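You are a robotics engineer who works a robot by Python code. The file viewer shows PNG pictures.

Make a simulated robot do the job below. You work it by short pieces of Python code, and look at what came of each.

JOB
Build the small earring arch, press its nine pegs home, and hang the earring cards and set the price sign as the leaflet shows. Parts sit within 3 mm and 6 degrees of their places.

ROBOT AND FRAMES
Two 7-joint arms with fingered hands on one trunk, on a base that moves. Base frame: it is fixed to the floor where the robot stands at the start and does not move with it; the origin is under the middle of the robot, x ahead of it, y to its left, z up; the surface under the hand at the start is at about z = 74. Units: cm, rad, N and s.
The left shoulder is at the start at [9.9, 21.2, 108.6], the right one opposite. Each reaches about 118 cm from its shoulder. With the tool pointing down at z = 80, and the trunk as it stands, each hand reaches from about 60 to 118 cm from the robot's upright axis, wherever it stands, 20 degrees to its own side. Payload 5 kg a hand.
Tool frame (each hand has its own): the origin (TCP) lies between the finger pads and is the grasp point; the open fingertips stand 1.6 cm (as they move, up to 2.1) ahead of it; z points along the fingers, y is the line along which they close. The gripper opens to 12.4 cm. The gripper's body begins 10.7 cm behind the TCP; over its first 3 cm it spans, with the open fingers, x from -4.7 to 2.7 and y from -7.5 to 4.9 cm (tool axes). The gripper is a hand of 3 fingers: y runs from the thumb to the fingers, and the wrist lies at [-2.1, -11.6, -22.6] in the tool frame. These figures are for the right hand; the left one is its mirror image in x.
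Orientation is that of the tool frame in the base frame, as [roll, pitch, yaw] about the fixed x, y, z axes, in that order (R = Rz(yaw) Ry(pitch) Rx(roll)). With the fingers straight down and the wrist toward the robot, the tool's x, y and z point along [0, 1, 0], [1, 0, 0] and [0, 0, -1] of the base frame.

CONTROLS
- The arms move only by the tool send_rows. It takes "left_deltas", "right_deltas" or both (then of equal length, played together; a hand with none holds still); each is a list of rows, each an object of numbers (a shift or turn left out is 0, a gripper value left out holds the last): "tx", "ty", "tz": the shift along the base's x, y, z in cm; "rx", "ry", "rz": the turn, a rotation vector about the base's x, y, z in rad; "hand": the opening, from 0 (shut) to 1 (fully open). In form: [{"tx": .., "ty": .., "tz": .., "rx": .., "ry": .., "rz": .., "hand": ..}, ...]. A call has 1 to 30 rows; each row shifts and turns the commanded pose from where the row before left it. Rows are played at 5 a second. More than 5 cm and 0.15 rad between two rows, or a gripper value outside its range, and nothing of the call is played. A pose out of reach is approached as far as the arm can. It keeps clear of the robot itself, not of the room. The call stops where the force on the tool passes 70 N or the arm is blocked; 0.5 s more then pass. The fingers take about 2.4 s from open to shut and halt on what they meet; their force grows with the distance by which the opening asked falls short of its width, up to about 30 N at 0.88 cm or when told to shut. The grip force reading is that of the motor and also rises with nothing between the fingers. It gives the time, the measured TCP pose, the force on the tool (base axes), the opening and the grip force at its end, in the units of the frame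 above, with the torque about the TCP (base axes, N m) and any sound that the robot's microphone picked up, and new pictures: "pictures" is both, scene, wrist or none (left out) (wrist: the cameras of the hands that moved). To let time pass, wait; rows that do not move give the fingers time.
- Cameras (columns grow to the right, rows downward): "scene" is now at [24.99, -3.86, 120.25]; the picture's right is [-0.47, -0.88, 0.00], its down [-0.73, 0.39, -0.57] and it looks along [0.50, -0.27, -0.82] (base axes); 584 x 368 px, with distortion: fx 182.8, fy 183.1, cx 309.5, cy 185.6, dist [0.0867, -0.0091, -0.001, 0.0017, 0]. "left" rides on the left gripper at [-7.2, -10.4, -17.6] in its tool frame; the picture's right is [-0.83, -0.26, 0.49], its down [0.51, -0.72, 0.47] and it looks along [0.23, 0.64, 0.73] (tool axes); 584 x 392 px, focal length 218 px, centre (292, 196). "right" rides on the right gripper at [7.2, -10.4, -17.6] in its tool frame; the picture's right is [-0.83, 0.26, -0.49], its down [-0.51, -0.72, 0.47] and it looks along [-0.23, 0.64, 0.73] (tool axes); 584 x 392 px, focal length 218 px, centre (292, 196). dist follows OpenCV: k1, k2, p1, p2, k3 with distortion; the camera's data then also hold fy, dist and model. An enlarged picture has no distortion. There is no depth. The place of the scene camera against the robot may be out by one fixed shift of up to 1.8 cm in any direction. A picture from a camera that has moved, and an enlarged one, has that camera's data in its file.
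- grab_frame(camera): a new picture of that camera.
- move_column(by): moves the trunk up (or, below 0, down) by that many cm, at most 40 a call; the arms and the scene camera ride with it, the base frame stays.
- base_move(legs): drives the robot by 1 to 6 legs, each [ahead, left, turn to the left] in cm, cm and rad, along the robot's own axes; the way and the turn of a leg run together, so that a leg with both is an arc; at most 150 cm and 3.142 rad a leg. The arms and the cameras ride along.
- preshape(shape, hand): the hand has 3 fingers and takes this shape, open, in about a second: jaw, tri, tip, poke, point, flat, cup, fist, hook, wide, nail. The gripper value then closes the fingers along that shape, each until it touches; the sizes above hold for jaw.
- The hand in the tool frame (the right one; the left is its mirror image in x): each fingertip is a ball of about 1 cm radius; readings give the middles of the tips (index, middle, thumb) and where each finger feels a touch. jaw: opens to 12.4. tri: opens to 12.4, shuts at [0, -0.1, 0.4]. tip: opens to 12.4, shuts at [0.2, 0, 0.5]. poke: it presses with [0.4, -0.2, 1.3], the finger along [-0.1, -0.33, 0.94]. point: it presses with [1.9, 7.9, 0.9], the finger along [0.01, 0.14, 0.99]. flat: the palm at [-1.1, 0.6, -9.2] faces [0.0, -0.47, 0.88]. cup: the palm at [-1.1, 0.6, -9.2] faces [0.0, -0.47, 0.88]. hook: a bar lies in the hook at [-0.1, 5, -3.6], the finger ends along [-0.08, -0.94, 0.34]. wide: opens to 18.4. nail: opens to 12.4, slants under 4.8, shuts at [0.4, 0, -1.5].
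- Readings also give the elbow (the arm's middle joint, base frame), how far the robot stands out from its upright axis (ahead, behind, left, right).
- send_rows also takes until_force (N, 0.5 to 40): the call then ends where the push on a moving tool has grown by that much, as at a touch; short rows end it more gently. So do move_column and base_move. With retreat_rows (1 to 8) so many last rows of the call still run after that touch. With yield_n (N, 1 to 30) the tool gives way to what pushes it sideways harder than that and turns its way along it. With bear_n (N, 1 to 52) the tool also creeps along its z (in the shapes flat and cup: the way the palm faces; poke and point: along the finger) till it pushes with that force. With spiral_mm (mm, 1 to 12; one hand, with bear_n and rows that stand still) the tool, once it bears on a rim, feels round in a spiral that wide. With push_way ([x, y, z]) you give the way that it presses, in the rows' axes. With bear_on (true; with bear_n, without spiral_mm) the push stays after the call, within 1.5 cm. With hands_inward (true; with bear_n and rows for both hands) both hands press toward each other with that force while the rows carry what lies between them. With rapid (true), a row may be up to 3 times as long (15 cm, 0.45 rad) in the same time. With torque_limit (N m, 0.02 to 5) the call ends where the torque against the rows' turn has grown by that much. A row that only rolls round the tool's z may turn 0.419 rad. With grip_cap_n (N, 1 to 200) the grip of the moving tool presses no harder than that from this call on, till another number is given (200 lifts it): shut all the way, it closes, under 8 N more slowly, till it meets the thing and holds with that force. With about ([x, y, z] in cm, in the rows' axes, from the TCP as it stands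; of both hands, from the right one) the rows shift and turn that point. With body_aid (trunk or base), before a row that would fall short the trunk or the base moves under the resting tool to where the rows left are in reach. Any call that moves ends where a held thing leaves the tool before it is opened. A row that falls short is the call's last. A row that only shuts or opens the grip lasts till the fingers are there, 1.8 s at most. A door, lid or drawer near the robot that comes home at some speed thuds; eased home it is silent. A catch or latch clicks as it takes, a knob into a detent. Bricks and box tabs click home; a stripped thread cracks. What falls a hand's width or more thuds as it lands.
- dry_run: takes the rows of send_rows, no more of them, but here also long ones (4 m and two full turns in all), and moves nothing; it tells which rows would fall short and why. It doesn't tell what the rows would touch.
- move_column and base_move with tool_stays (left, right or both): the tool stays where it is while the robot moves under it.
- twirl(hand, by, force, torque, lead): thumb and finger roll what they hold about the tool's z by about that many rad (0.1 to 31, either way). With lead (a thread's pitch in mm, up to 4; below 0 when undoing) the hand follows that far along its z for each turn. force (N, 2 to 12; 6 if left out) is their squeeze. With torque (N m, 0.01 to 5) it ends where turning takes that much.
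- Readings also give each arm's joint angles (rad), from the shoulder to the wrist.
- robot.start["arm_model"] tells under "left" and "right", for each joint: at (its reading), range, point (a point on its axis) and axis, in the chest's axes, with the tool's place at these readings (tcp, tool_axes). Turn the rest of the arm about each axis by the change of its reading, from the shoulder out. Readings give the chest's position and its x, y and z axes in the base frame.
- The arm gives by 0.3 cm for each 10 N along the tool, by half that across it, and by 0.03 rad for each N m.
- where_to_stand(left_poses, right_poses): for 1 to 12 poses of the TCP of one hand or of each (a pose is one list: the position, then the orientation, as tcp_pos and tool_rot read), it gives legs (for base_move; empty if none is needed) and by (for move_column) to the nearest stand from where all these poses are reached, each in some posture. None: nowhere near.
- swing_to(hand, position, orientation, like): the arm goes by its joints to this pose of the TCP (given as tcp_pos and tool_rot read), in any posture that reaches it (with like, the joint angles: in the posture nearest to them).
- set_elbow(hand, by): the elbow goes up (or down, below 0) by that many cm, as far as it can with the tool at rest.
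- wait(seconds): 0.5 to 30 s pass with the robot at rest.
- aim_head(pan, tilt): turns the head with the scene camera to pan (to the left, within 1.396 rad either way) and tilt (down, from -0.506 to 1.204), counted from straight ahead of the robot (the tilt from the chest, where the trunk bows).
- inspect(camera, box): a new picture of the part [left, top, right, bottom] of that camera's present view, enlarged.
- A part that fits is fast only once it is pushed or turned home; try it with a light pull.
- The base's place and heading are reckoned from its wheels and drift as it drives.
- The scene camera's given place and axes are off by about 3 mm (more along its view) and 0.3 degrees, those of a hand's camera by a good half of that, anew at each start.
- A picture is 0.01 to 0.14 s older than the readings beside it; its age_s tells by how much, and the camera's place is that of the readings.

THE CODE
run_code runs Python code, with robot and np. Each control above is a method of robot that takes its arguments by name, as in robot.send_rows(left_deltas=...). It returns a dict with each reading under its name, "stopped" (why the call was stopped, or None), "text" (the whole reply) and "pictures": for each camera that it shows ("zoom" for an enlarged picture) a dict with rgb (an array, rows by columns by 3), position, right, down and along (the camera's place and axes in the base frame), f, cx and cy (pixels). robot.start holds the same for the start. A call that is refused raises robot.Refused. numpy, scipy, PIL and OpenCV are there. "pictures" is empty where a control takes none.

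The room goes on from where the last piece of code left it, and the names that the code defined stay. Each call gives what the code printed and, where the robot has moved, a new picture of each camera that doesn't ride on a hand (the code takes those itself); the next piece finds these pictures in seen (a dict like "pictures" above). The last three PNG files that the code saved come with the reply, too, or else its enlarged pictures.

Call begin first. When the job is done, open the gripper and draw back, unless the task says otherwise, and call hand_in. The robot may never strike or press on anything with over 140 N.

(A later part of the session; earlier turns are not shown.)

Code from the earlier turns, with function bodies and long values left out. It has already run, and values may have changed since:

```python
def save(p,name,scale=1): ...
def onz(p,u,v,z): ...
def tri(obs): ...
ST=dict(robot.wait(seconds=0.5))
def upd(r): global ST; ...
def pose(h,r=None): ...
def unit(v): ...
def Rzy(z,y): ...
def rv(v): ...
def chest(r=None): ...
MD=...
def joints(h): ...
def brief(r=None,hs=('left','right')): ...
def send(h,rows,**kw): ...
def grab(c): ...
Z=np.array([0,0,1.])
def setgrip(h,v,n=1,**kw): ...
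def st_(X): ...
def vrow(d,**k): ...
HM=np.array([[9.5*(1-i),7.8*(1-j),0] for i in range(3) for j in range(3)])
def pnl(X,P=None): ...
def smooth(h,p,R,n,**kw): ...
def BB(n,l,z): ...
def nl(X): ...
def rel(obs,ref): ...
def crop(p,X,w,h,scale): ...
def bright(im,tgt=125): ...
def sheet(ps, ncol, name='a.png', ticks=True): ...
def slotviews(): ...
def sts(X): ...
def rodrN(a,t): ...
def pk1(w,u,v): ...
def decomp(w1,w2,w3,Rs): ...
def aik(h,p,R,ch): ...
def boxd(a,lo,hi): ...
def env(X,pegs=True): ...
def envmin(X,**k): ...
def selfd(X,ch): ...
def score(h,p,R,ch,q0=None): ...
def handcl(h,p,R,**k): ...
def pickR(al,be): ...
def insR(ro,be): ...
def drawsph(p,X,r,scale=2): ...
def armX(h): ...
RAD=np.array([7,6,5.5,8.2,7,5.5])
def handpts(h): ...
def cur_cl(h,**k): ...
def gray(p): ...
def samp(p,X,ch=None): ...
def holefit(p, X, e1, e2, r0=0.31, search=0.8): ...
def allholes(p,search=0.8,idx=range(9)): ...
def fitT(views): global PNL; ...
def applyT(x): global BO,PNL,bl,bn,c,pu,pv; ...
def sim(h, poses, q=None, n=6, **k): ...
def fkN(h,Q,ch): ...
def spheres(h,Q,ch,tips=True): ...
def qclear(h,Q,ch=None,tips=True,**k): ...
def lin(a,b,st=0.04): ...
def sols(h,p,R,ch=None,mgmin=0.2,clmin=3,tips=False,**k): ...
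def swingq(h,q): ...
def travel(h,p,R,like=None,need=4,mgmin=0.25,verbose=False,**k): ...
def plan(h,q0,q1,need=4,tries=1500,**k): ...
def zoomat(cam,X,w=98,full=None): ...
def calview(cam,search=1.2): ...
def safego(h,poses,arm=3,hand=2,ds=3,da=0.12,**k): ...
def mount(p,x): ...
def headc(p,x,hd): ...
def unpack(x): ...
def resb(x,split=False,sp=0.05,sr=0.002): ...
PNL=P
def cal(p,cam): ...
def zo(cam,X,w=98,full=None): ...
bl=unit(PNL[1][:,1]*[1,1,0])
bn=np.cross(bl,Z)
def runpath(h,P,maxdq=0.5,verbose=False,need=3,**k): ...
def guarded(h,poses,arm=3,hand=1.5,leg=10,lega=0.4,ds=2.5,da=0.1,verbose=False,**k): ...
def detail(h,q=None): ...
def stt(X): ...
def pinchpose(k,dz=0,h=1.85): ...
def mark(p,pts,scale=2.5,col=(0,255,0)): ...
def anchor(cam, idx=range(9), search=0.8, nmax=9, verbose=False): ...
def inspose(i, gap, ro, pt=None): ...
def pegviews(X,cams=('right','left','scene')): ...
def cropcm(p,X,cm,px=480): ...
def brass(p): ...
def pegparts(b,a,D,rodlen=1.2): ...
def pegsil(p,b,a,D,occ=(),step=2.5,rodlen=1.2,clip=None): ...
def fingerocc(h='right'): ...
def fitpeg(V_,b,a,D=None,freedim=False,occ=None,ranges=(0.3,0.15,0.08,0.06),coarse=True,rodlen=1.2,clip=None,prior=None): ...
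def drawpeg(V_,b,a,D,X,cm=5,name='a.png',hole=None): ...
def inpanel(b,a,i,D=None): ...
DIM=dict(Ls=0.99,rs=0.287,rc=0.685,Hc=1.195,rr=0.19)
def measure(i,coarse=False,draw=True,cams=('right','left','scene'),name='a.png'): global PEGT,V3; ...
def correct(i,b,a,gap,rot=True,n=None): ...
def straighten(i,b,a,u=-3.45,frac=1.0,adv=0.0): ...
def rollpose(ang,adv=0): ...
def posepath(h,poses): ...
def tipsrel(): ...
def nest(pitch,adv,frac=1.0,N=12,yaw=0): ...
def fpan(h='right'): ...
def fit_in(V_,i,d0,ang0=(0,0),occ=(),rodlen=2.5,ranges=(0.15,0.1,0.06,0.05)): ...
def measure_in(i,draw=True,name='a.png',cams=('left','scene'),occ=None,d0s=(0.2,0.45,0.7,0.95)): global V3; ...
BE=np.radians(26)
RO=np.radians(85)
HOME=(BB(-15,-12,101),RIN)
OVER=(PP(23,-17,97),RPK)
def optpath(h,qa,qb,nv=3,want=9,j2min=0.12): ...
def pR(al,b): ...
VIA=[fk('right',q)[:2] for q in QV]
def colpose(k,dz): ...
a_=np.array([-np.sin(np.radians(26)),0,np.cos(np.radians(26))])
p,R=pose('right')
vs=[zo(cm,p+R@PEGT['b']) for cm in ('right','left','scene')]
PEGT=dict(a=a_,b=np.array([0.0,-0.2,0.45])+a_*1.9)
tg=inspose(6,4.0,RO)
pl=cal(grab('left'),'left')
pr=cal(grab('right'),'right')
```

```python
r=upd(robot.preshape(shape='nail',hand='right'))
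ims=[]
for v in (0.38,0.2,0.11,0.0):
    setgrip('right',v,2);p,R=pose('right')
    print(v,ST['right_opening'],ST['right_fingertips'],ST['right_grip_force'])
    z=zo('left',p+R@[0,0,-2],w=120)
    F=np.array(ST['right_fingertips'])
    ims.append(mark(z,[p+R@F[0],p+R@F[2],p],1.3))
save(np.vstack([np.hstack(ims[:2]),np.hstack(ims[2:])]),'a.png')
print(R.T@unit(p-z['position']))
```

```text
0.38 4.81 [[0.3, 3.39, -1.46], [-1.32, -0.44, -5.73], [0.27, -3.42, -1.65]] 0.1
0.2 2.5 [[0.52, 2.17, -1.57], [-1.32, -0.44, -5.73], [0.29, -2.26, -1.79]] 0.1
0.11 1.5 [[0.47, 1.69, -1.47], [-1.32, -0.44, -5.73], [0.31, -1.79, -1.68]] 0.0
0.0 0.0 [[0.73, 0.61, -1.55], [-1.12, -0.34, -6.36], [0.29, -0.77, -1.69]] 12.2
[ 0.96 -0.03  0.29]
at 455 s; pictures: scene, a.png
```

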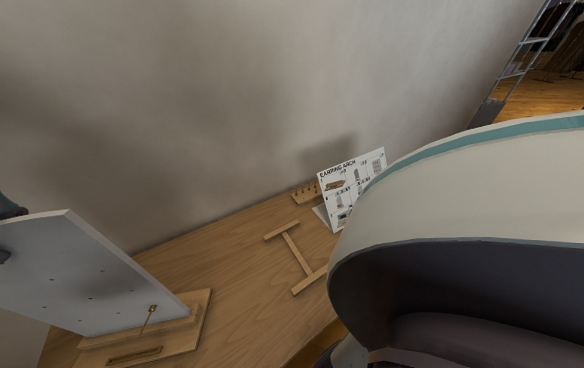

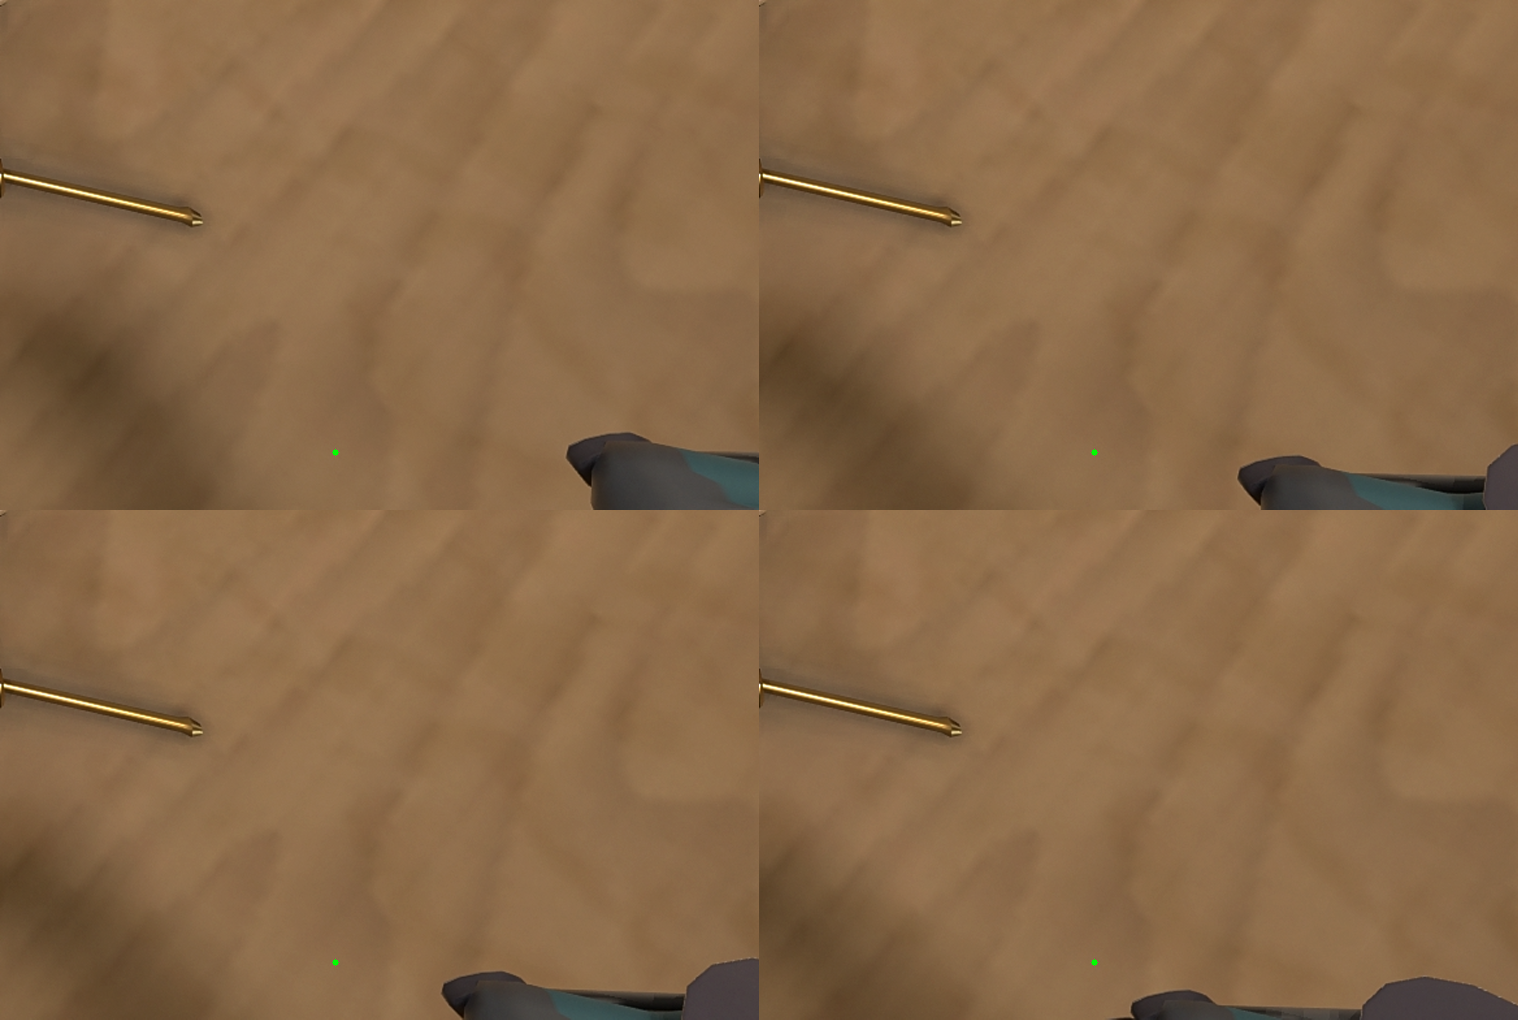

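```python
pl=cal(grab('left'),'left');print(nl(pl['position']),pl['position'])
P1=BB(-5,-6,104)
d=unit(P1-pl['position']);print(d)
y=unit(bl-d*(bl@d));R1=np.column_stack([d,y,np.cross(d,y)])
print(R1,sim('right',[(P1,R1)],pegs=False))
R1=insR(np.radians(85),np.radians(12));print(sim('right',[(P1,R1)],pegs=False))
guarded('right',[(P1,R1)],pegs=False)
ims=[]
for v in (0.2,0.11,0.04,0.0):
    setgrip('right',v,2);p,R=pose('right')
    print(v,ST['right_opening'],ST['right_fingertips'],ST['right_grip_force'])
    z=zo('left',p+R@[0,0,-2.5],w=130)
    F=np.array(ST['right_fingertips'])
    ims.append(mark(z,[p+R@F[0],p+R@F[2],p],1.3))
save(np.vstack([np.hstack(ims[:2]),np.hstack(ims[2:])]),'a.png')
print(R.T@unit(p-z['position']), z['f']*1.3/np.linalg.norm(p-z['position']))
```

```text
[ -8.88  -8.01 136.96] [ 46.92  17.54 136.96]
[ 0.13 -0.01 -0.99]
[[ 0.13  0.55  0.83]
 [-0.01  0.84 -0.55]
 [-0.99  0.06  0.12]] {'arm': 6.9, 'hand': 7.2, 'mg': 0.28, 'err': 0.0, 'q': array([ 0.55,  0.19, -1.05,  2.05, -1.29, -1.42, -0.43])}
{'arm': 7.2, 'hand': 6.8, 'mg': 0.27, 'err': 0.0, 'q': array([ 0.53,  0.06, -0.9 ,  2.15, -0.98, -1.54, -0.64])}
0.2 2.48 [[0.47, 2.3, -1.38], [-1.23, -0.45, -5.77], [0.26, -2.33, -1.74]] 0.1
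0.11 1.36 [[0.55, 1.69, -1.36], [-1.23, -0.45, -5.77], [0.33, -1.77, -1.58]] 0.0
0.04 0.6 [[0.65, 1.27, -1.44], [-1.38, -0.46, -5.71], [0.37, -1.46, -1.57]] 0.0
0.0 0.02 [[0.8, 0.7, -1.5], [-1.31, -0.55, -6.58], [0.32, -0.71, -1.78]] 12.1
[0.94 0.15 0.32] 37.995336819166646
at 463 s; pictures: scene, a.png
```

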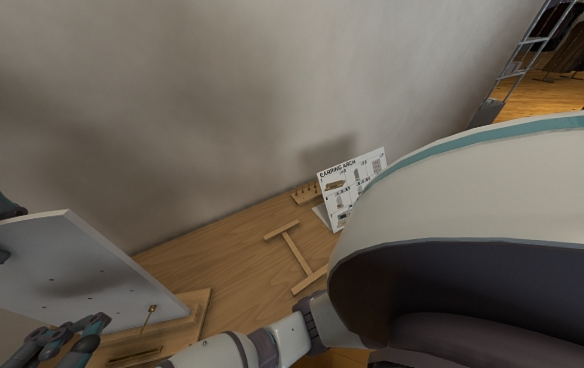

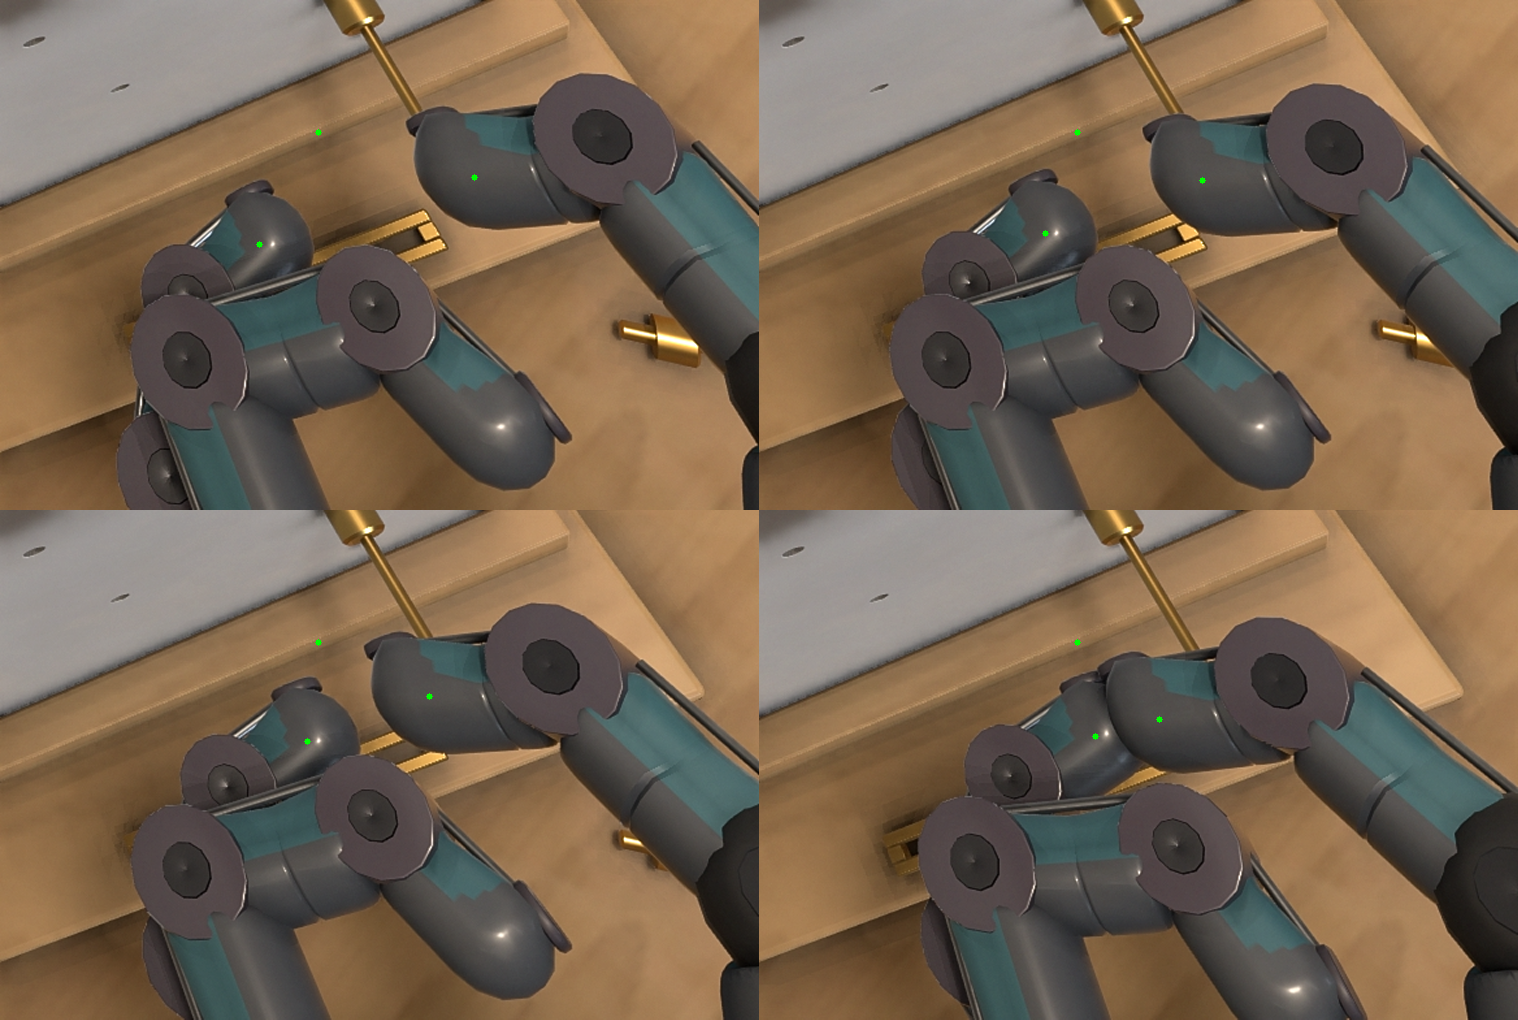

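```python
setgrip('right',0.2,1)
guarded('right',[HOME],pegs=False)
pl=cal(grab('left'),'left');pr=cal(grab('right'),'right')
tipg=onz(pl,630/1.4,467/1.4,74.9);endg=onz(pl,693/1.4,484/1.4,74.45)
print(nl(tipg),nl(endg),np.linalg.norm(tipg-endg),tipg,endg,st_(tipg))
a0=unit(tipg-endg);b0=tipg-a0*0.99;X=(tipg+endg)/2
VF={cm:zo(cm,X) for cm in ('left','right')}
o=anchor('left');VF['left']=mount(zo('left',X,full=o[1]),o[0])
o=anchor('right',verbose=True)
if o: VF['right']=mount(zo('right',X,full=o[1]),o[0])
drawpeg(VF,b0,a0,DIM,X,9)
save(np.hstack([bright(v['rgb']) for v in VF.values()]),'b.png',1.3)
```

```text
[-10.39 -10.27  74.9 ] [-14.22 -16.06  74.45] 6.9583312960939905 [44.41 16.49 74.9 ] [38.01 13.78 74.45] [-11.83  44.45  74.9 ]
right [6, 7] [0.043, -0.064, 0.156, -0.001, 0.002, 0.001] rms 0.0015
at 466 s; pictures: scene, a.png, b.png
```

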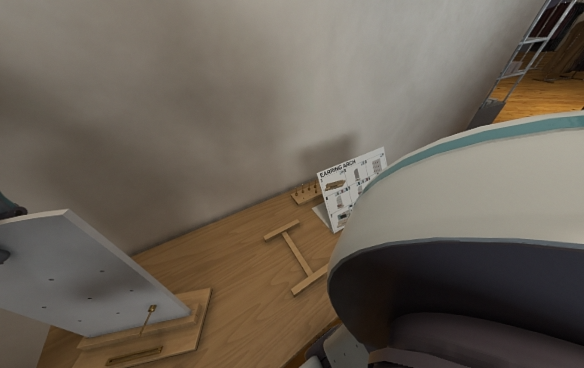

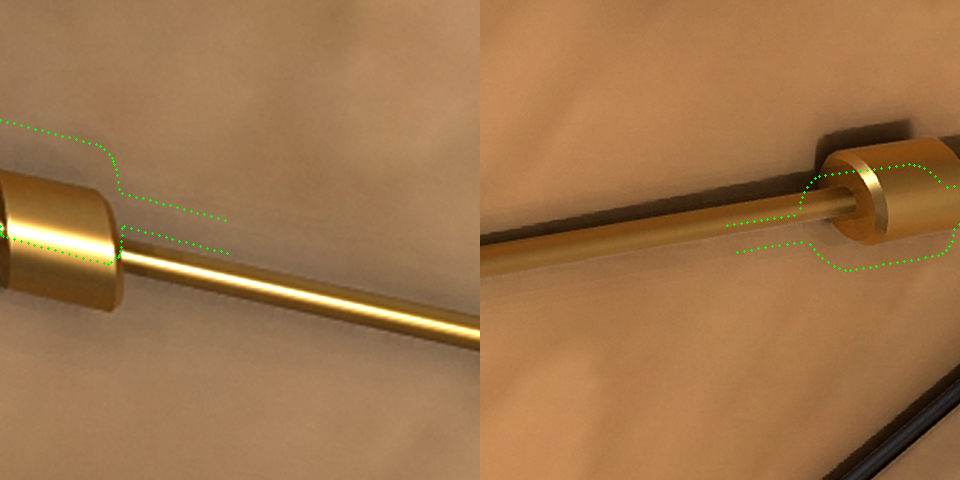

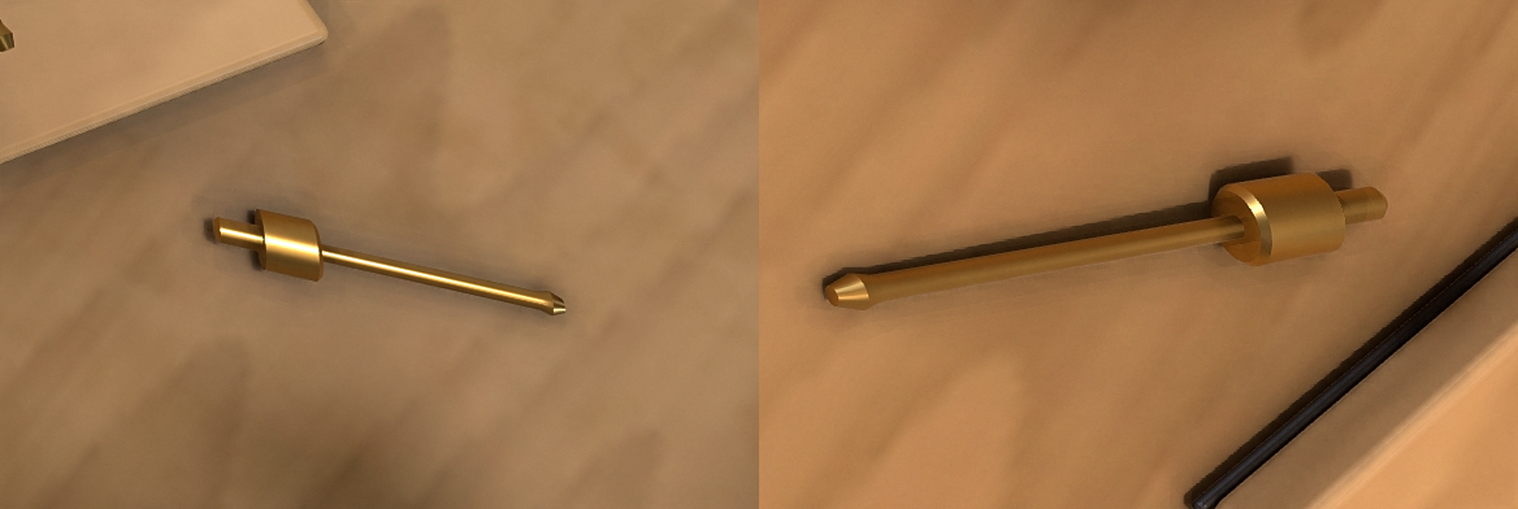

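```python
t1=tri([(VF['left'],212/1.3,229/1.3),(VF['right'],623/1.3,203/1.3)]);t2=tri([(VF['left'],566/1.3,309/1.3),(VF['right'],72/1.3,296/1.3)])
print(t1,t2)
```

```text
(array([44.26, 17.07, 75.22]), [0.06014326194936353, 0.06014326194935899]) (array([37.87, 14.03, 74.7 ]), [0.04447918439887792, 0.044479184398879684])
at 466 s; pictures: none, as the robot has not moved
```

```python
FT,FE=t1[0],t2[0];FA=unit(FT-FE);Fa=unit(FA*[1,1,0])
ch=chest();print(ch[0] if isinstance(ch,tuple) else ch)
Pg=FT-FA*2.9
for sgn in (1,-1):
    x=Fa*sgn;y=np.cross(-Z,x);R0=np.column_stack([x,y,-Z])
    for tilt in (0,15,30):
      for lean in (-15,0,15):
        R=rv(np.cross(-Z,Fa)*np.radians(tilt))@rv(x*np.radians(lean))@R0
        p=Pg-R@[0.4,0,-0.5]
        s,o=score('right',p,R,ch)
        print(sgn,tilt,lean,round(s,2),None if o is None else (np.round(o['q'],2),o['mg'],o['cl']),round(handcl('right',p,R,pegs=False),1))
print(joints('right'),MD['right']['rng'])
```

```text
[ -1.18  -1.78 133.9 ]
1 0 -15 0.11 (array([ 1.83, -0.25, -2.52,  1.61, -1.46,  1.53,  0.15]), 0.05, 0.5) 0.8
1 0 0 0.05 (array([ 1.94, -0.18, -2.55,  1.76,  1.63, -1.22, -2.96]), 0.02, 0.7) -0.1
1 0 15 0.2 (array([ 1.11,  0.4 , -1.5 ,  1.87, -2.38,  1.93, -0.23]), 0.08, 1.3) -0.7
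1 15 -15 0.12 (array([ 0.24, -0.22, -0.67,  1.67,  1.98,  1.96, -1.2 ]), 0.05, 0.7) 1.4
1 15 0 0.22 (array([ 0.23, -0.13, -0.66,  1.84,  2.27,  1.92, -1.2 ]), 0.09, 2.4) 0.5
1 15 15 0.62 (array([ 1.4 ,  0.37, -1.93,  1.97, -2.4 ,  1.71,  0.17]), 0.3, 3.1) -0.2
1 30 -15 0.21 (array([ 0.22, -0.13, -0.76,  1.7 , -1.18, -1.88,  2.21]), 0.13, 1.1) 2.1
1 30 0 0.53 (array([ 0.18, -0.04, -0.74,  1.87, -0.93, -1.77,  2.18]), 0.24, 2.6) 1.1
1 30 15 0.9 (array([ 0.16,  0.07, -0.71,  2.01,  2.5 ,  1.65, -0.97]), 0.36, 6.2) 0.3
-1 0 -15 0.3 (array([ 1.58,  0.66, -2.12,  1.79,  2.44, -0.25, -1.52]), 0.42, 1.5) -1.5
-1 0 0 -0.37 (array([ 1.9 ,  0.37, -2.52,  1.85,  2.13, -0.04, -0.9 ]), 0.05, -1.9) -0.2
-1 0 15 -0.95 (array([ 1.95,  0.24, -2.51,  1.86,  1.3 , -0.29,  0.06]), 0.05, -4.8) 1.4
-1 15 -15 1.01 (array([ 1.57,  0.7 , -2.15,  1.9 ,  1.44, -0.03, -0.76]), 0.41, 5.0) -0.5
-1 15 0 0.62 (array([ 1.68,  0.59, -2.24,  1.98,  0.5 , -0.34,  0.32]), 0.33, 3.1) 0.4
-1 15 15 0.32 (array([ 1.74,  0.45, -2.26,  1.99,  0.63, -0.64,  0.35]), 0.3, 1.6) 2.0
-1 30 -15 1.2 (array([ 1.42,  0.78, -2.03,  1.97, -0.38, -0.15,  0.73]), 0.53, 9.0) 0.6
-1 30 0 1.14 (array([ 1.44,  0.7 , -2.03,  2.06,  0.1 , -0.53,  0.31]), 0.46, 7.9) 1.4
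-1 30 15 1.08 (array([ 1.52,  0.56, -2.09,  2.08,  0.22, -0.89,  0.36]), 0.43, 7.2) 1.8
[ 0.42 -0.01 -1.03  2.25 -1.01 -1.73 -0.55] [[-1.15  2.97]
 [-0.4   2.57]
 [-2.57  2.57]
 [ 0.03  2.51]
 [-2.86  2.86]
 [-2.01  2.01]
 [-3.    3.  ]]
at 466 s; pictures: none, as the robot has not moved
```

```python
def sidepose(i,gap,psi,tau,u=-3.2):
    a=np.array([-np.cos(tau),0,np.sin(tau)]);bb=np.array([0.5,0,-0.85])-a*u
    n_=-PNL[1][:,2];y=PNL[1][:,0]*np.cos(psi)+PNL[1][:,1]*np.sin(psi)
    R=Rzy(n_,y)@Rzy(a,[0,1,0]).T
    return pnl(HM[i])-n_*gap-R@bb,R
for i in (5,2):
  for tau in (0,15):
    for psi in (0,20,40,60,80):
        p,R=sidepose(i,0,np.radians(psi),np.radians(tau))
        o=aik('right',p,R,ch)
        if o is None: print(i,tau,psi,None);continue
        Q,mg,X=o;cl=np.minimum((envmin(X,pegs=False)-RAD).min(1),(selfd(X[:,1:],ch)-RAD[1:]).min(1)+2);s=np.minimum(mg/0.4,cl/5);j=s.argmax()
        print(i,tau,psi,np.round(Q[j],2),round(mg[j],2),round(cl[j],1),round(handcl('right',p,R,pegs=False),1),'wrist',np.round(nl(p+R@[-2.1,-11.6,-22.6]),1))
x=-Fa;y=np.cross(-Z,x);R0=np.column_stack([x,y,-Z])
for tilt in (10,15,20,25):
    R=rv(np.cross(-Z,Fa)*np.radians(tilt))@R0;p=FT-FA*4.2-R@[0.4,0,-0.85]
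    Q,mg,X=aik('right',p,R,ch);c1=(envmin(X,pegs=False)-RAD).min(1);c2=(selfd(X[:,1:],ch)-RAD[1:]).min(1);s=np.minimum(mg/0.4,np.minimum(c1,c2+2)/5);j=s.argmax()
    print(tilt,np.round(Q[j],2),round(mg[j],2),round(c1[j],1),round(c2[j],1),np.round(nl(p+R@[-2.1,-11.6,-22.6]),1))
    print('   sim',sim('right',[(p+Z*12,R),(p,R)],pegs=False))
```

```text
5 0 0 [ 1.26  0.82 -1.92  1.93  1.42  1.37 -0.65] 0.58 8.7 -0.4 wrist [ -1.  -29.5  88.4]
5 0 20 [ 1.54  0.88 -2.15  2.13 -1.35 -1.19  2.35] 0.38 14.2 -0.4 wrist [ -0.9 -32.2  96.5]
5 0 40 [ 1.8   0.88 -2.29  2.27 -0.89 -1.    2.19] 0.24 13.9 -1.5 wrist [ -0.7 -31.9 105.1]
5 0 60 [ 2.05  0.82 -2.35  2.32 -0.32 -0.82  1.98] 0.19 10.7 -1.5 wrist [ -0.5 -28.7 113. ]
5 0 80 [ 2.18  0.73 -2.31  2.27  0.39 -0.69  1.58] 0.25 5.0 -1.9 wrist [ -0.4 -23.  119.4]
5 15 0 [ 1.05  0.78 -1.71  1.97 -1.65 -1.4   2.2 ] 0.54 8.8 0.5 wrist [ -6.7 -29.5  88.5]
5 15 20 [ 1.51  0.78 -2.17  2.18 -1.18 -1.45  2.05] 0.33 15.0 0.5 wrist [ -6.6 -32.1  96.6]
5 15 40 [ 1.78  0.77 -2.29  2.32 -0.72 -1.33  1.92] 0.19 14.7 0.5 wrist [ -6.4 -31.9 105.1]
5 15 60 [ 2.03  0.7  -2.35  2.38 -0.21 -1.18  1.8 ] 0.14 11.6 0.5 wrist [ -6.3 -28.7 113.1]
5 15 80 [ 2.18  0.61 -2.3   2.32  0.37 -1.01  1.56] 0.19 6.3 0.5 wrist [ -6.1 -23.  119.4]
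2 0 0 [ 1.52  0.86 -2.08  2.11 -1.56 -1.39  2.41] 0.4 11.5 -0.6 wrist [ -0.8 -29.5  97.9]
2 0 20 [ 1.84  0.88 -2.32  2.29 -1.17 -1.23  2.33] 0.22 14.2 -0.6 wrist [ -0.7 -32.2 106. ]
2 0 40 [ 2.12  0.87 -2.43  2.4  -0.72 -1.01  2.22] 0.12 13.9 -1.7 wrist [ -0.5 -31.9 114.6]
2 0 60 [ 2.35  0.8  -2.44  2.41 -0.15 -0.77  2.02] 0.11 10.7 -1.7 wrist [ -0.3 -28.7 122.5]
2 0 80 [ 2.44  0.73 -2.35  2.31  0.64 -0.62  1.51] 0.2 5.5 -2.1 wrist [ -0.2 -23.  128.9]
2 15 0 [ 1.51  0.77 -2.1   2.16 -1.4  -1.62  2.12] 0.35 12.4 0.3 wrist [ -6.6 -29.5  98. ]
2 15 20 [ 1.81  0.77 -2.32  2.34 -1.   -1.53  2.04] 0.17 14.9 0.3 wrist [ -6.4 -32.1 106.1]
2 15 40 [ 2.16  0.68 -2.49  2.46 -0.53 -1.41  2.05] 0.06 14.6 0.3 wrist [ -6.2 -31.9 114.6]
2 15 60 [ 2.39  0.61 -2.49  2.47 -0.04 -1.13  1.96] 0.05 11.5 0.3 wrist [ -6.1 -28.7 122.6]
2 15 80 [ 2.51  0.55 -2.4   2.37  0.55 -0.87  1.62] 0.14 6.7 0.3 wrist [ -5.9 -23.  128.9]
10 [ 1.74  0.54 -2.31  1.96  0.6  -0.27  0.33] 0.25 3.1 42.7 [ -3.7 -20.6  96.8]
   sim {'arm': 3.1, 'hand': 0.9, 'mg': 0.13, 'err': 0.0, 'q': array([ 0.3 ,  0.18, -0.39,  1.96,  0.72, -1.5 , -1.2 ])}
15 [ 1.59  0.64 -2.14  1.99  0.58 -0.39  0.17] 0.42 5.0 41.3 [ -4.7 -22.2  96.6]
   sim {'arm': 5.0, 'hand': 1.3, 'mg': 0.12, 'err': 0.0, 'q': array([ 0.3 ,  0.25, -0.45,  1.99,  0.72, -1.37, -1.18])}
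20 [ 1.49  0.69 -2.04  2.02  0.45 -0.46  0.15] 0.49 6.8 39.7 [ -5.7 -23.8  96.2]
   sim {'arm': 6.8, 'hand': 1.7, 'mg': 0.12, 'err': 0.0, 'q': array([ 0.3 ,  0.33, -0.52,  2.02,  0.71, -1.24, -1.16])}
25 [ 1.46  0.7  -2.04  2.05  0.25 -0.5   0.25] 0.46 8.7 38.1 [ -6.6 -25.4  95.7]
   sim {'arm': 7.1, 'hand': 2.1, 'mg': 0.11, 'err': 0.0, 'q': array([ 0.31,  0.41, -0.6 ,  2.05,  0.68, -1.11, -1.13])}
at 466 s; pictures: none, as the robot has not moved
```

```python
RF=rv(np.cross(-Z,Fa)*np.radians(16))@R0
NP=np.array([0.42,0,-0.85])
pf=FT-FA*4.0-RF@NP
print(sim('right',[(pf+Z*14-bn*4,RF),(pf+Z*5,RF)]))
guarded('right',[(pf+Z*14-bn*4,RF),(pf+Z*4,RF)],pegs=False,verbose=True)
brief(hs=('right',))
X=(FT+FE)/2;p,R=pose('right');F=np.array(ST['right_fingertips'])
zr=zo('right',X,w=150);zl=zo('left',X,w=100)
save(np.hstack([mark(z,[FT,FE,p+R@F[0],p+R@F[2],p+R@NP],1.3) for z in (zr,zl)]),'a.png')
```

```text
{'arm': 4.3, 'hand': 3.9, 'mg': 0.11, 'err': 0.0, 'q': array([ 0.32,  0.23, -0.42,  2.08,  0.71, -1.47, -1.15])}
   [ 0.37  0.04 -0.91  2.36 -0.63 -1.67 -0.64] (8.6, 17.0) pred 8.5
   [ 0.42  0.15 -0.81  2.4  -0.16 -1.67 -0.64] (6.8, 16.1) pred 8.1
   [ 0.45  0.26 -0.69  2.36  0.32 -1.58 -0.69] (7.4, 14.5) pred 6.8
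   [ 0.47  0.31 -0.58  2.24  0.75 -1.54 -0.85] (7.3, 11.2) pred 7.3
   [ 0.43  0.35 -0.57  2.16  0.76 -1.43 -0.93] (6.2, 9.0) pred 6.0
   [ 0.39  0.37 -0.56  2.06  0.78 -1.33 -1.03] (4.9, 3.5) pred 5.1
R p [41.19 15.75 78.09] rot [-3.141, 0.276, -2.695] F [-0.3, -0.5, -0.5] M [-0.01, -0.02, 0.0] op 2.49 gf 0.1
  t 473.2 stopped None | left_touch: [[-0.9, 0.24, 0.5], [1.46, 0.27, 0.55], [0.03, -0.85, 0.4]]
at 473 s; pictures: scene, a.png
```

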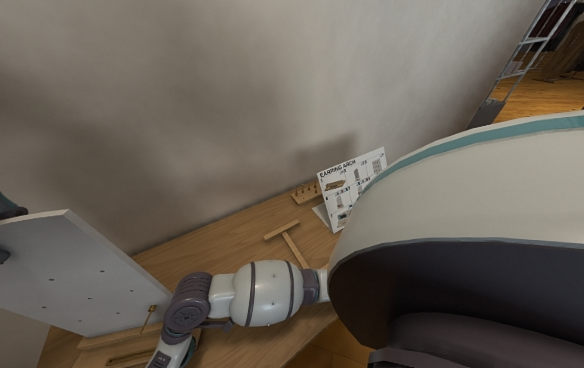

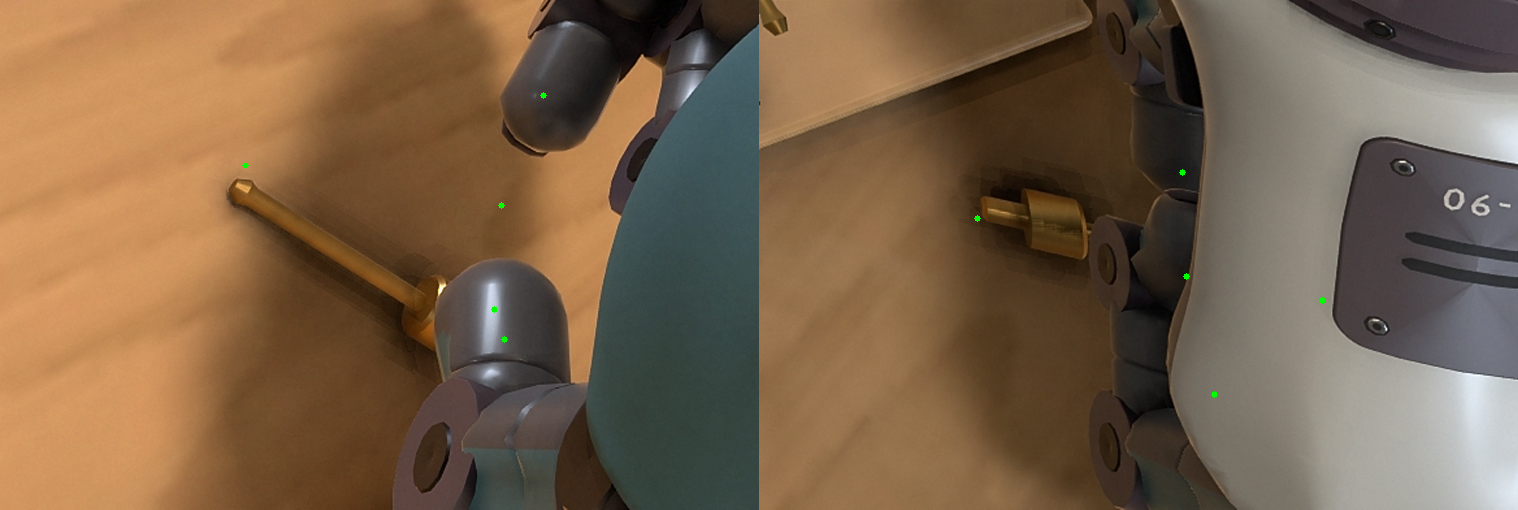

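```python
E1=onz(zr,237/1.3,191/1.3,74.5);C1=onz(zr,422/1.3,304/1.3,74.85)
print(E1,C1,FE,np.linalg.norm(E1-C1),unit(C1-E1))
A1=unit(C1-E1);pin=C1-A1*1.8
pf=pin-RF@NP
smooth('right',pf+Z*1.3,RF,8)
p,R=pose('right');F=np.array(ST['right_fingertips'])
zr=zo('right',pin,w=150)
save(mark(zr,[E1,C1,pin,p+R@F[0],p+R@F[2],p+R@NP],2),'a.png');brief(hs=('right',));print(cur_cl('right',pegs=False))
```

```text
[38.21 13.71 74.5 ] [42.45 15.91 74.85] [37.87 14.03 74.7 ] 4.788223936570762 [0.89 0.46 0.07]
R p [41.39 15.31 75.31] rot [3.139, 0.287, -2.706] F [0.8, -0.3, -1.0] M [0.04, 0.01, -0.01] op 2.49 gf 0.0
  t 475.2 stopped None | left_touch: [[-0.86, 0.35, 0.48], [1.48, 0.32, 0.55], [-0.02, -0.9, 0.39]]
(5.4, 1.4)
at 475 s; pictures: scene, a.png
```

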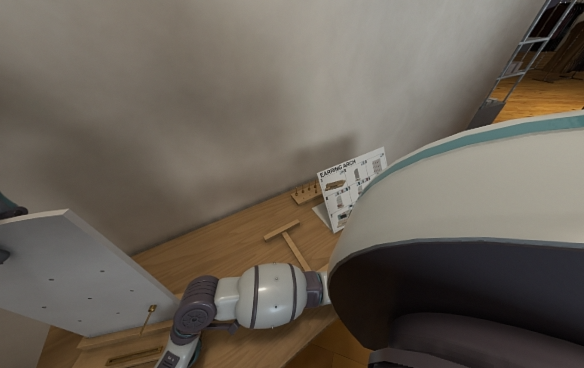

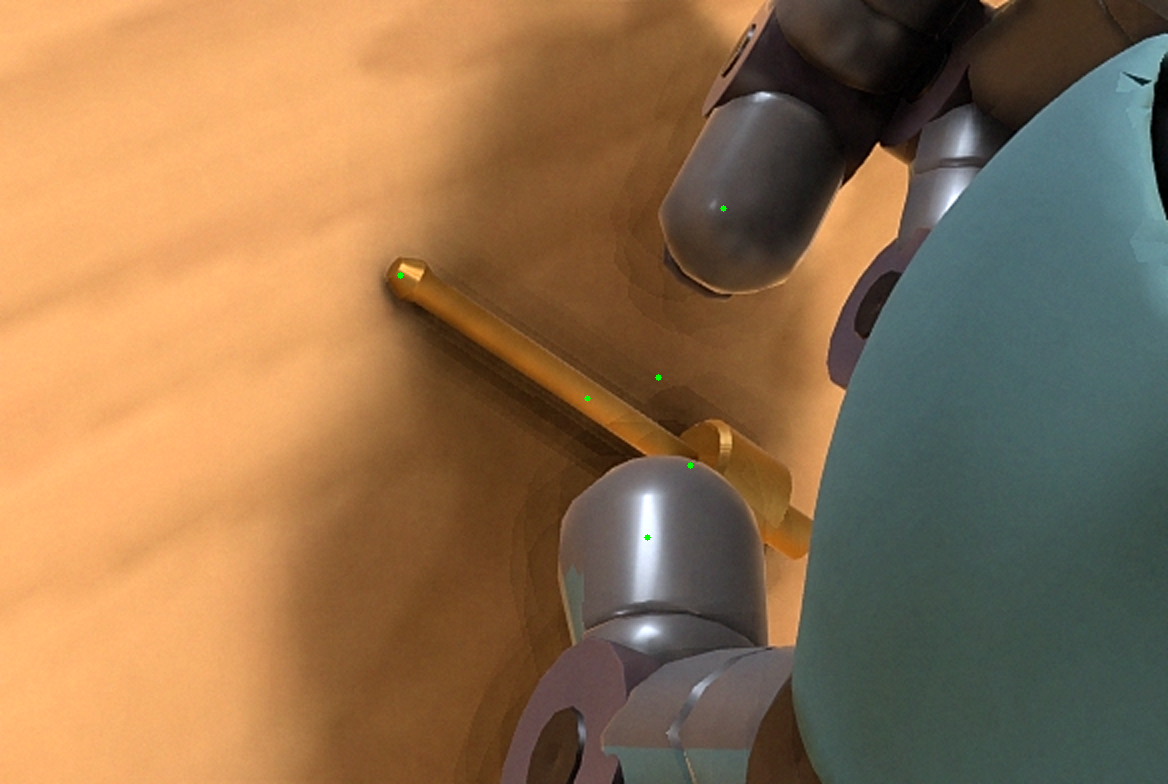

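```python
r=send('right',[vrow(-Z*0.12)]*16,until_force=2.0);brief(hs=('right',))
p,R=pose('right');z1=zo('right',pin,w=150)
r=send('right',[{'hand':0.0}]+[{}]*7,grip_cap_n=6,bear_n=3,push_way=[0,0,-1]);brief(hs=('right',));print(ST['right_fingertips'])
z2=zo('right',pin,w=150)
save(np.hstack([mark(z,[E1,C1,pin],1.3) for z in (z1,z2)]),'a.png')
```

```text
STOP: stopped in row 12 (right hand): the force on the tool changed by as much as was asked; the commanded pose now lies on the row's line, as far along as the tool got
R p [41.41 15.42 74.14] rot [3.138, 0.285, -2.711] F [-2.2, -1.3, 0.4] M [0.01, 0.02, -0.08] op 2.57 gf 0.0
  t 478.1 stopped stopped in row 12 (right hand): the force on the tool changed by as much as was asked; the commanded pose now lies on the row's line, as far along as the tool got | left_touch: [[-0.84, 0.27, 0.53], [1.63, 0.33, 0.49], [-0.12, -0.87, 0.31]] | right_touch: [-, -, [-1.11, -4.81, -1.82]] | stopped in row 12 (right hand): the force on the tool changed by as much as was asked; the commanded pose now lies on the row's line, as far along as the tool got
R p [41.46 15.37 74.12] rot [3.137, 0.286, -2.71] F [0.0, -0.9, 4.0] M [-0.01, -0.01, -0.01] op 0.0 gf 5.5
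  t 480.9 stopped None | left_mean force: [0.25, 0.65, 0.12] | left_touch: [[-0.9, 0.14, 0.44], [1.68, 0.3, 0.5], [-0.08, -0.92, 0.41]] | right_mean force: [-0.11, -0.28, 3.07] | right_touch: [[0.15, -0.16, -0.67], -, [-0.24, -0.37, -0.7]]
[[0.62, 0.67, -1.37], [-1.23, -0.42, -6.74], [0.23, -1.24, -1.6]]
at 481 s; pictures: scene, a.png
```

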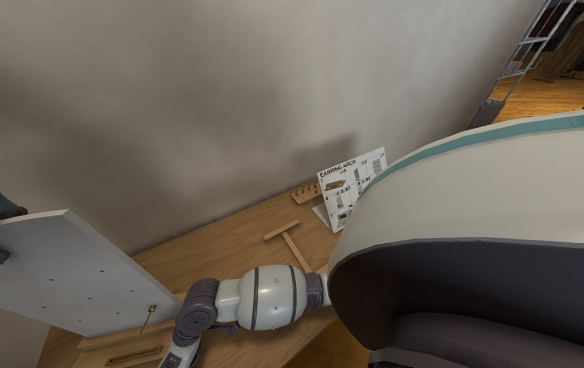

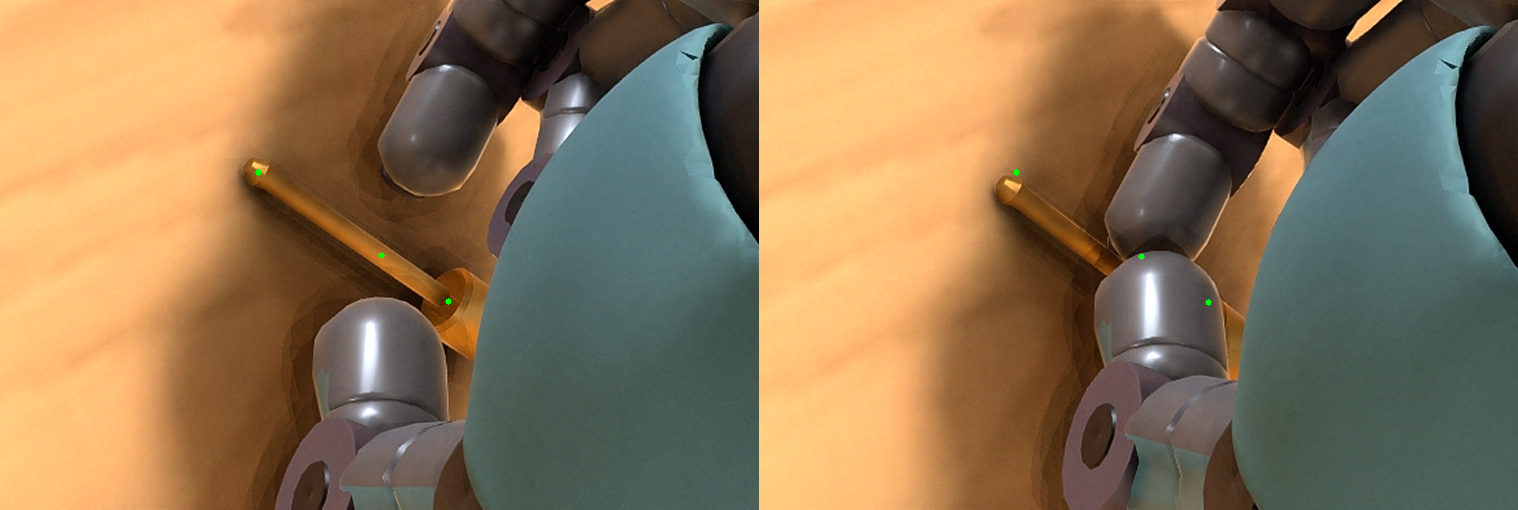

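```python
r=send('right',[vrow(Z*0.4)]*4+[{}]);brief(hs=('right',));print(ST['right_fingertips'])
p,R=pose('right');z1=zo('right',p+R@NP,w=150)
r=upd(robot.wait(seconds=5));brief(hs=('right',))
z2=zo('right',p+R@NP,w=150);z3=zo('left',p+R@NP,w=100)
save(np.hstack([mark(z,[E1,C1,pin],1) for z in (z1,z2,z3)]),'a.png')
```

```text
R p [41.51 15.41 75.61] rot [3.139, 0.286, -2.708] F [-0.1, 0.3, -0.1] M [0.01, -0.03, 0.01] op 0.0 gf 6.1
  t 482.1 stopped None | left_touch: [[-0.86, 0.25, 0.47], [1.65, 0.36, 0.49], [-0.16, -0.93, 0.36]]
[[0.69, 0.51, -1.35], [-1.18, -0.29, -7.11], [0.31, -1.04, -1.76]]
R p [41.51 15.42 75.61] rot [3.139, 0.284, -2.708] F [-0.5, -0.2, -0.3] M [0.01, 0.03, 0.02] op 0.0 gf 5.8
  t 487.1 stopped None | left_mean force: [-0.02, 0.27, -0.08] | left_touch: [[-0.91, 0.2, 0.52], [1.55, 0.34, 0.52], [-0.12, -0.93, 0.41]] | right_mean force: [0.04, -0.04, -0.02]
at 487 s; pictures: scene, a.png
```

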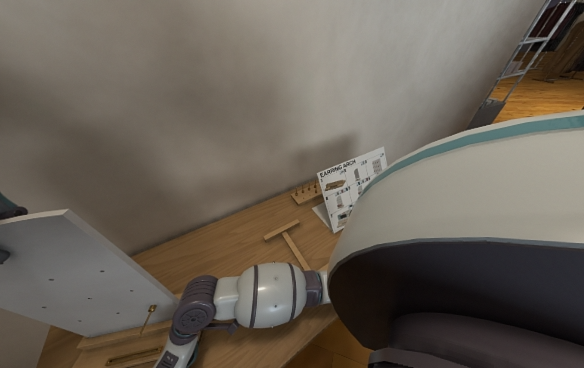

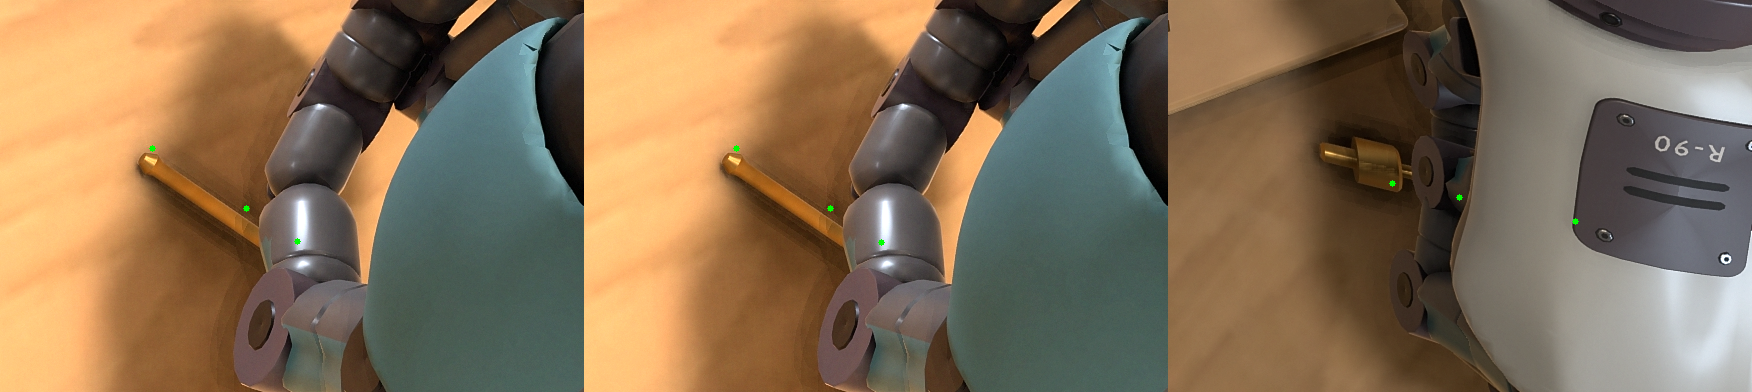

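```python
setgrip('right',0.2,2)
p,R=pose('right');smooth('right',p+R[:,1]*0.3-Fa*0.8-Z*0.2,R,5)
p,R=pose('right');F=np.array(ST['right_fingertips'])
zr=zo('right',pin,w=150)
save(mark(zr,[E1,C1,pin,p+R@F[0],p+R@F[2]],2),'a.png');brief(hs=('right',))
```

```text
R p [40.72 15.38 75.46] rot [3.139, 0.286, -2.708] F [-0.2, -0.7, 0.2] M [0.03, 0.03, -0.02] op 2.38 gf 0.0
  t 489.7 stopped None | left_touch: [[-0.86, 0.23, 0.48], [1.64, 0.29, 0.52], [-0.06, -0.94, 0.37]]
at 490 s; pictures: scene, a.png
```

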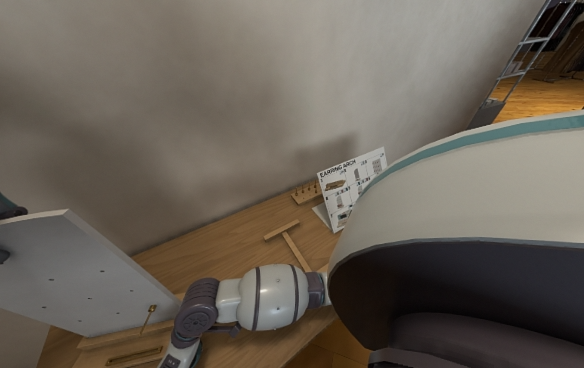

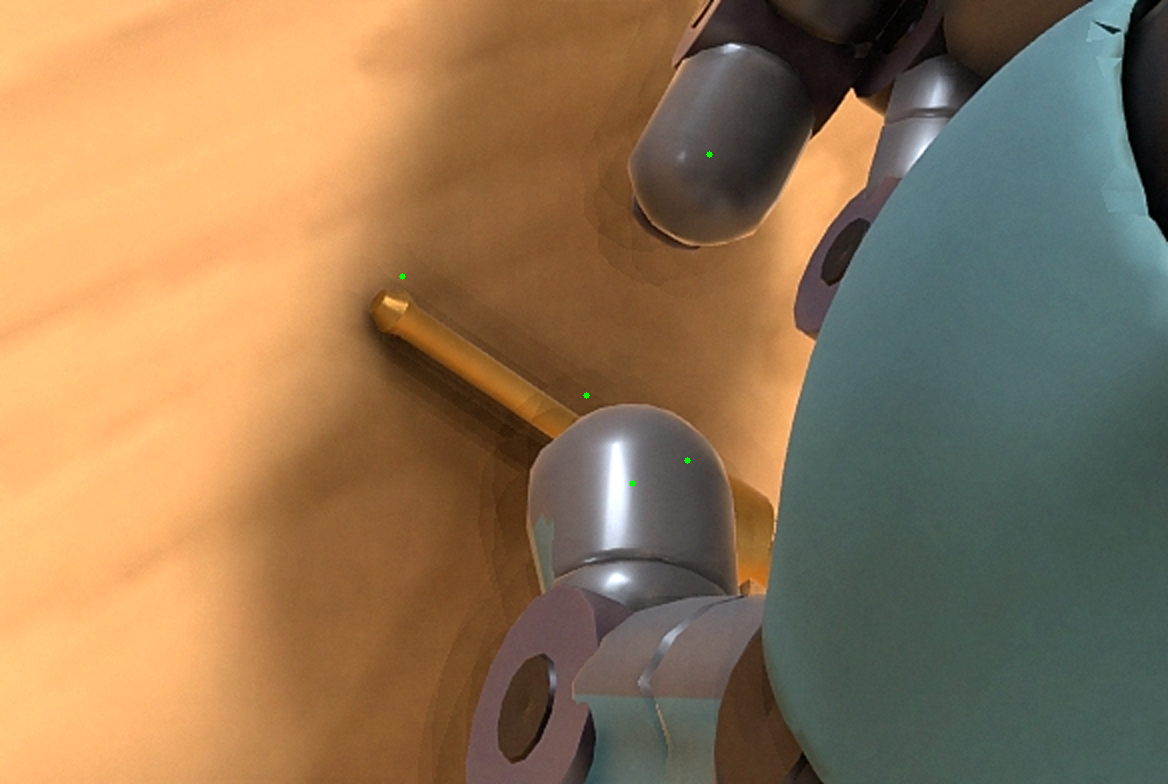

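```python
E1=onz(zr,382/2,309/2,74.5);M1=onz(zr,566/2,427/2,74.72);A1=unit(M1-E1);C1=E1+A1*4.75
print(E1,M1,A1,nl(E1),nl(C1))
print('contact',nl(np.array([41.41,15.42,74.14])+RF@[-1.11,-4.81,-1.82]))
pl=cal(grab('left'),'left');zl=VF['left']
print('corner',nl(onz(zl,326/1.3,35/1.3,76.4)),nl(onz(zl,0/1.3,160/1.3,76.4)))
for u in (1.8,2.4,3.0,3.6):
    pf=C1-A1*u-RF@np.array([0.42,-0.25,-0.85]);print(u,nl(pf+RF@[-1.11,-4.3-0.35,-2.4]))
```

```text
[38.34 13.21 74.5 ] [40.94 14.53 74.72] [0.89 0.45 0.08] [-13.64 -16.35  74.5 ] [-11.3  -12.23  74.86]
contact [ -7.89 -14.81  76.2 ]
corner [ -7.92 -14.87  76.4 ] [-7.98 -6.   76.4 ]
1.8 [ -7.88 -15.17  76.63]
2.4 [ -8.17 -15.69  76.59]
3.0 [ -8.47 -16.21  76.54]
3.6 [ -8.76 -16.73  76.5 ]
at 490 s; pictures: none, as the robot has not moved
```

```python
setgrip('right',0.15,1)
pin=C1-A1*2.4;pf=pin-RF@np.array([0.42,-0.15,-0.85])
smooth('right',pf+Z*0.9,RF,6)
r=send('right',[vrow(-Z*0.12)]*16,until_force=2.5);brief(hs=('right',))
p,R=pose('right');z1=zo('right',pin,w=150)
save(mark(z1,[E1,C1,pin,p+R@NP],2),'a.png')
```

```text
STOP: stopped in row 11 (right hand): the force on the tool changed by as much as was asked; the commanded pose now lies on the row's line, as far along as the tool got
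R p [40.96 14.61 73.91] rot [3.141, 0.279, -2.698] F [-0.7, 0.3, 1.3] M [-0.02, 0.04, 0.01] op 1.87 gf 0.0
  t 495.1 stopped stopped in row 11 (right hand): the force on the tool changed by as much as was asked; the commanded pose now lies on the row's line, as far along as the tool got | left_touch: [[-0.85, 0.22, 0.47], [1.61, 0.32, 0.51], [-0.07, -0.96, 0.45]] | right_touch: [[0.98, 1.29, -0.54], -, -] | stopped in row 11 (right hand): the force on the tool changed by as much as was asked; the commanded pose now lies on the row's line, as far along as the tool got
at 495 s; pictures: scene, a.png
```

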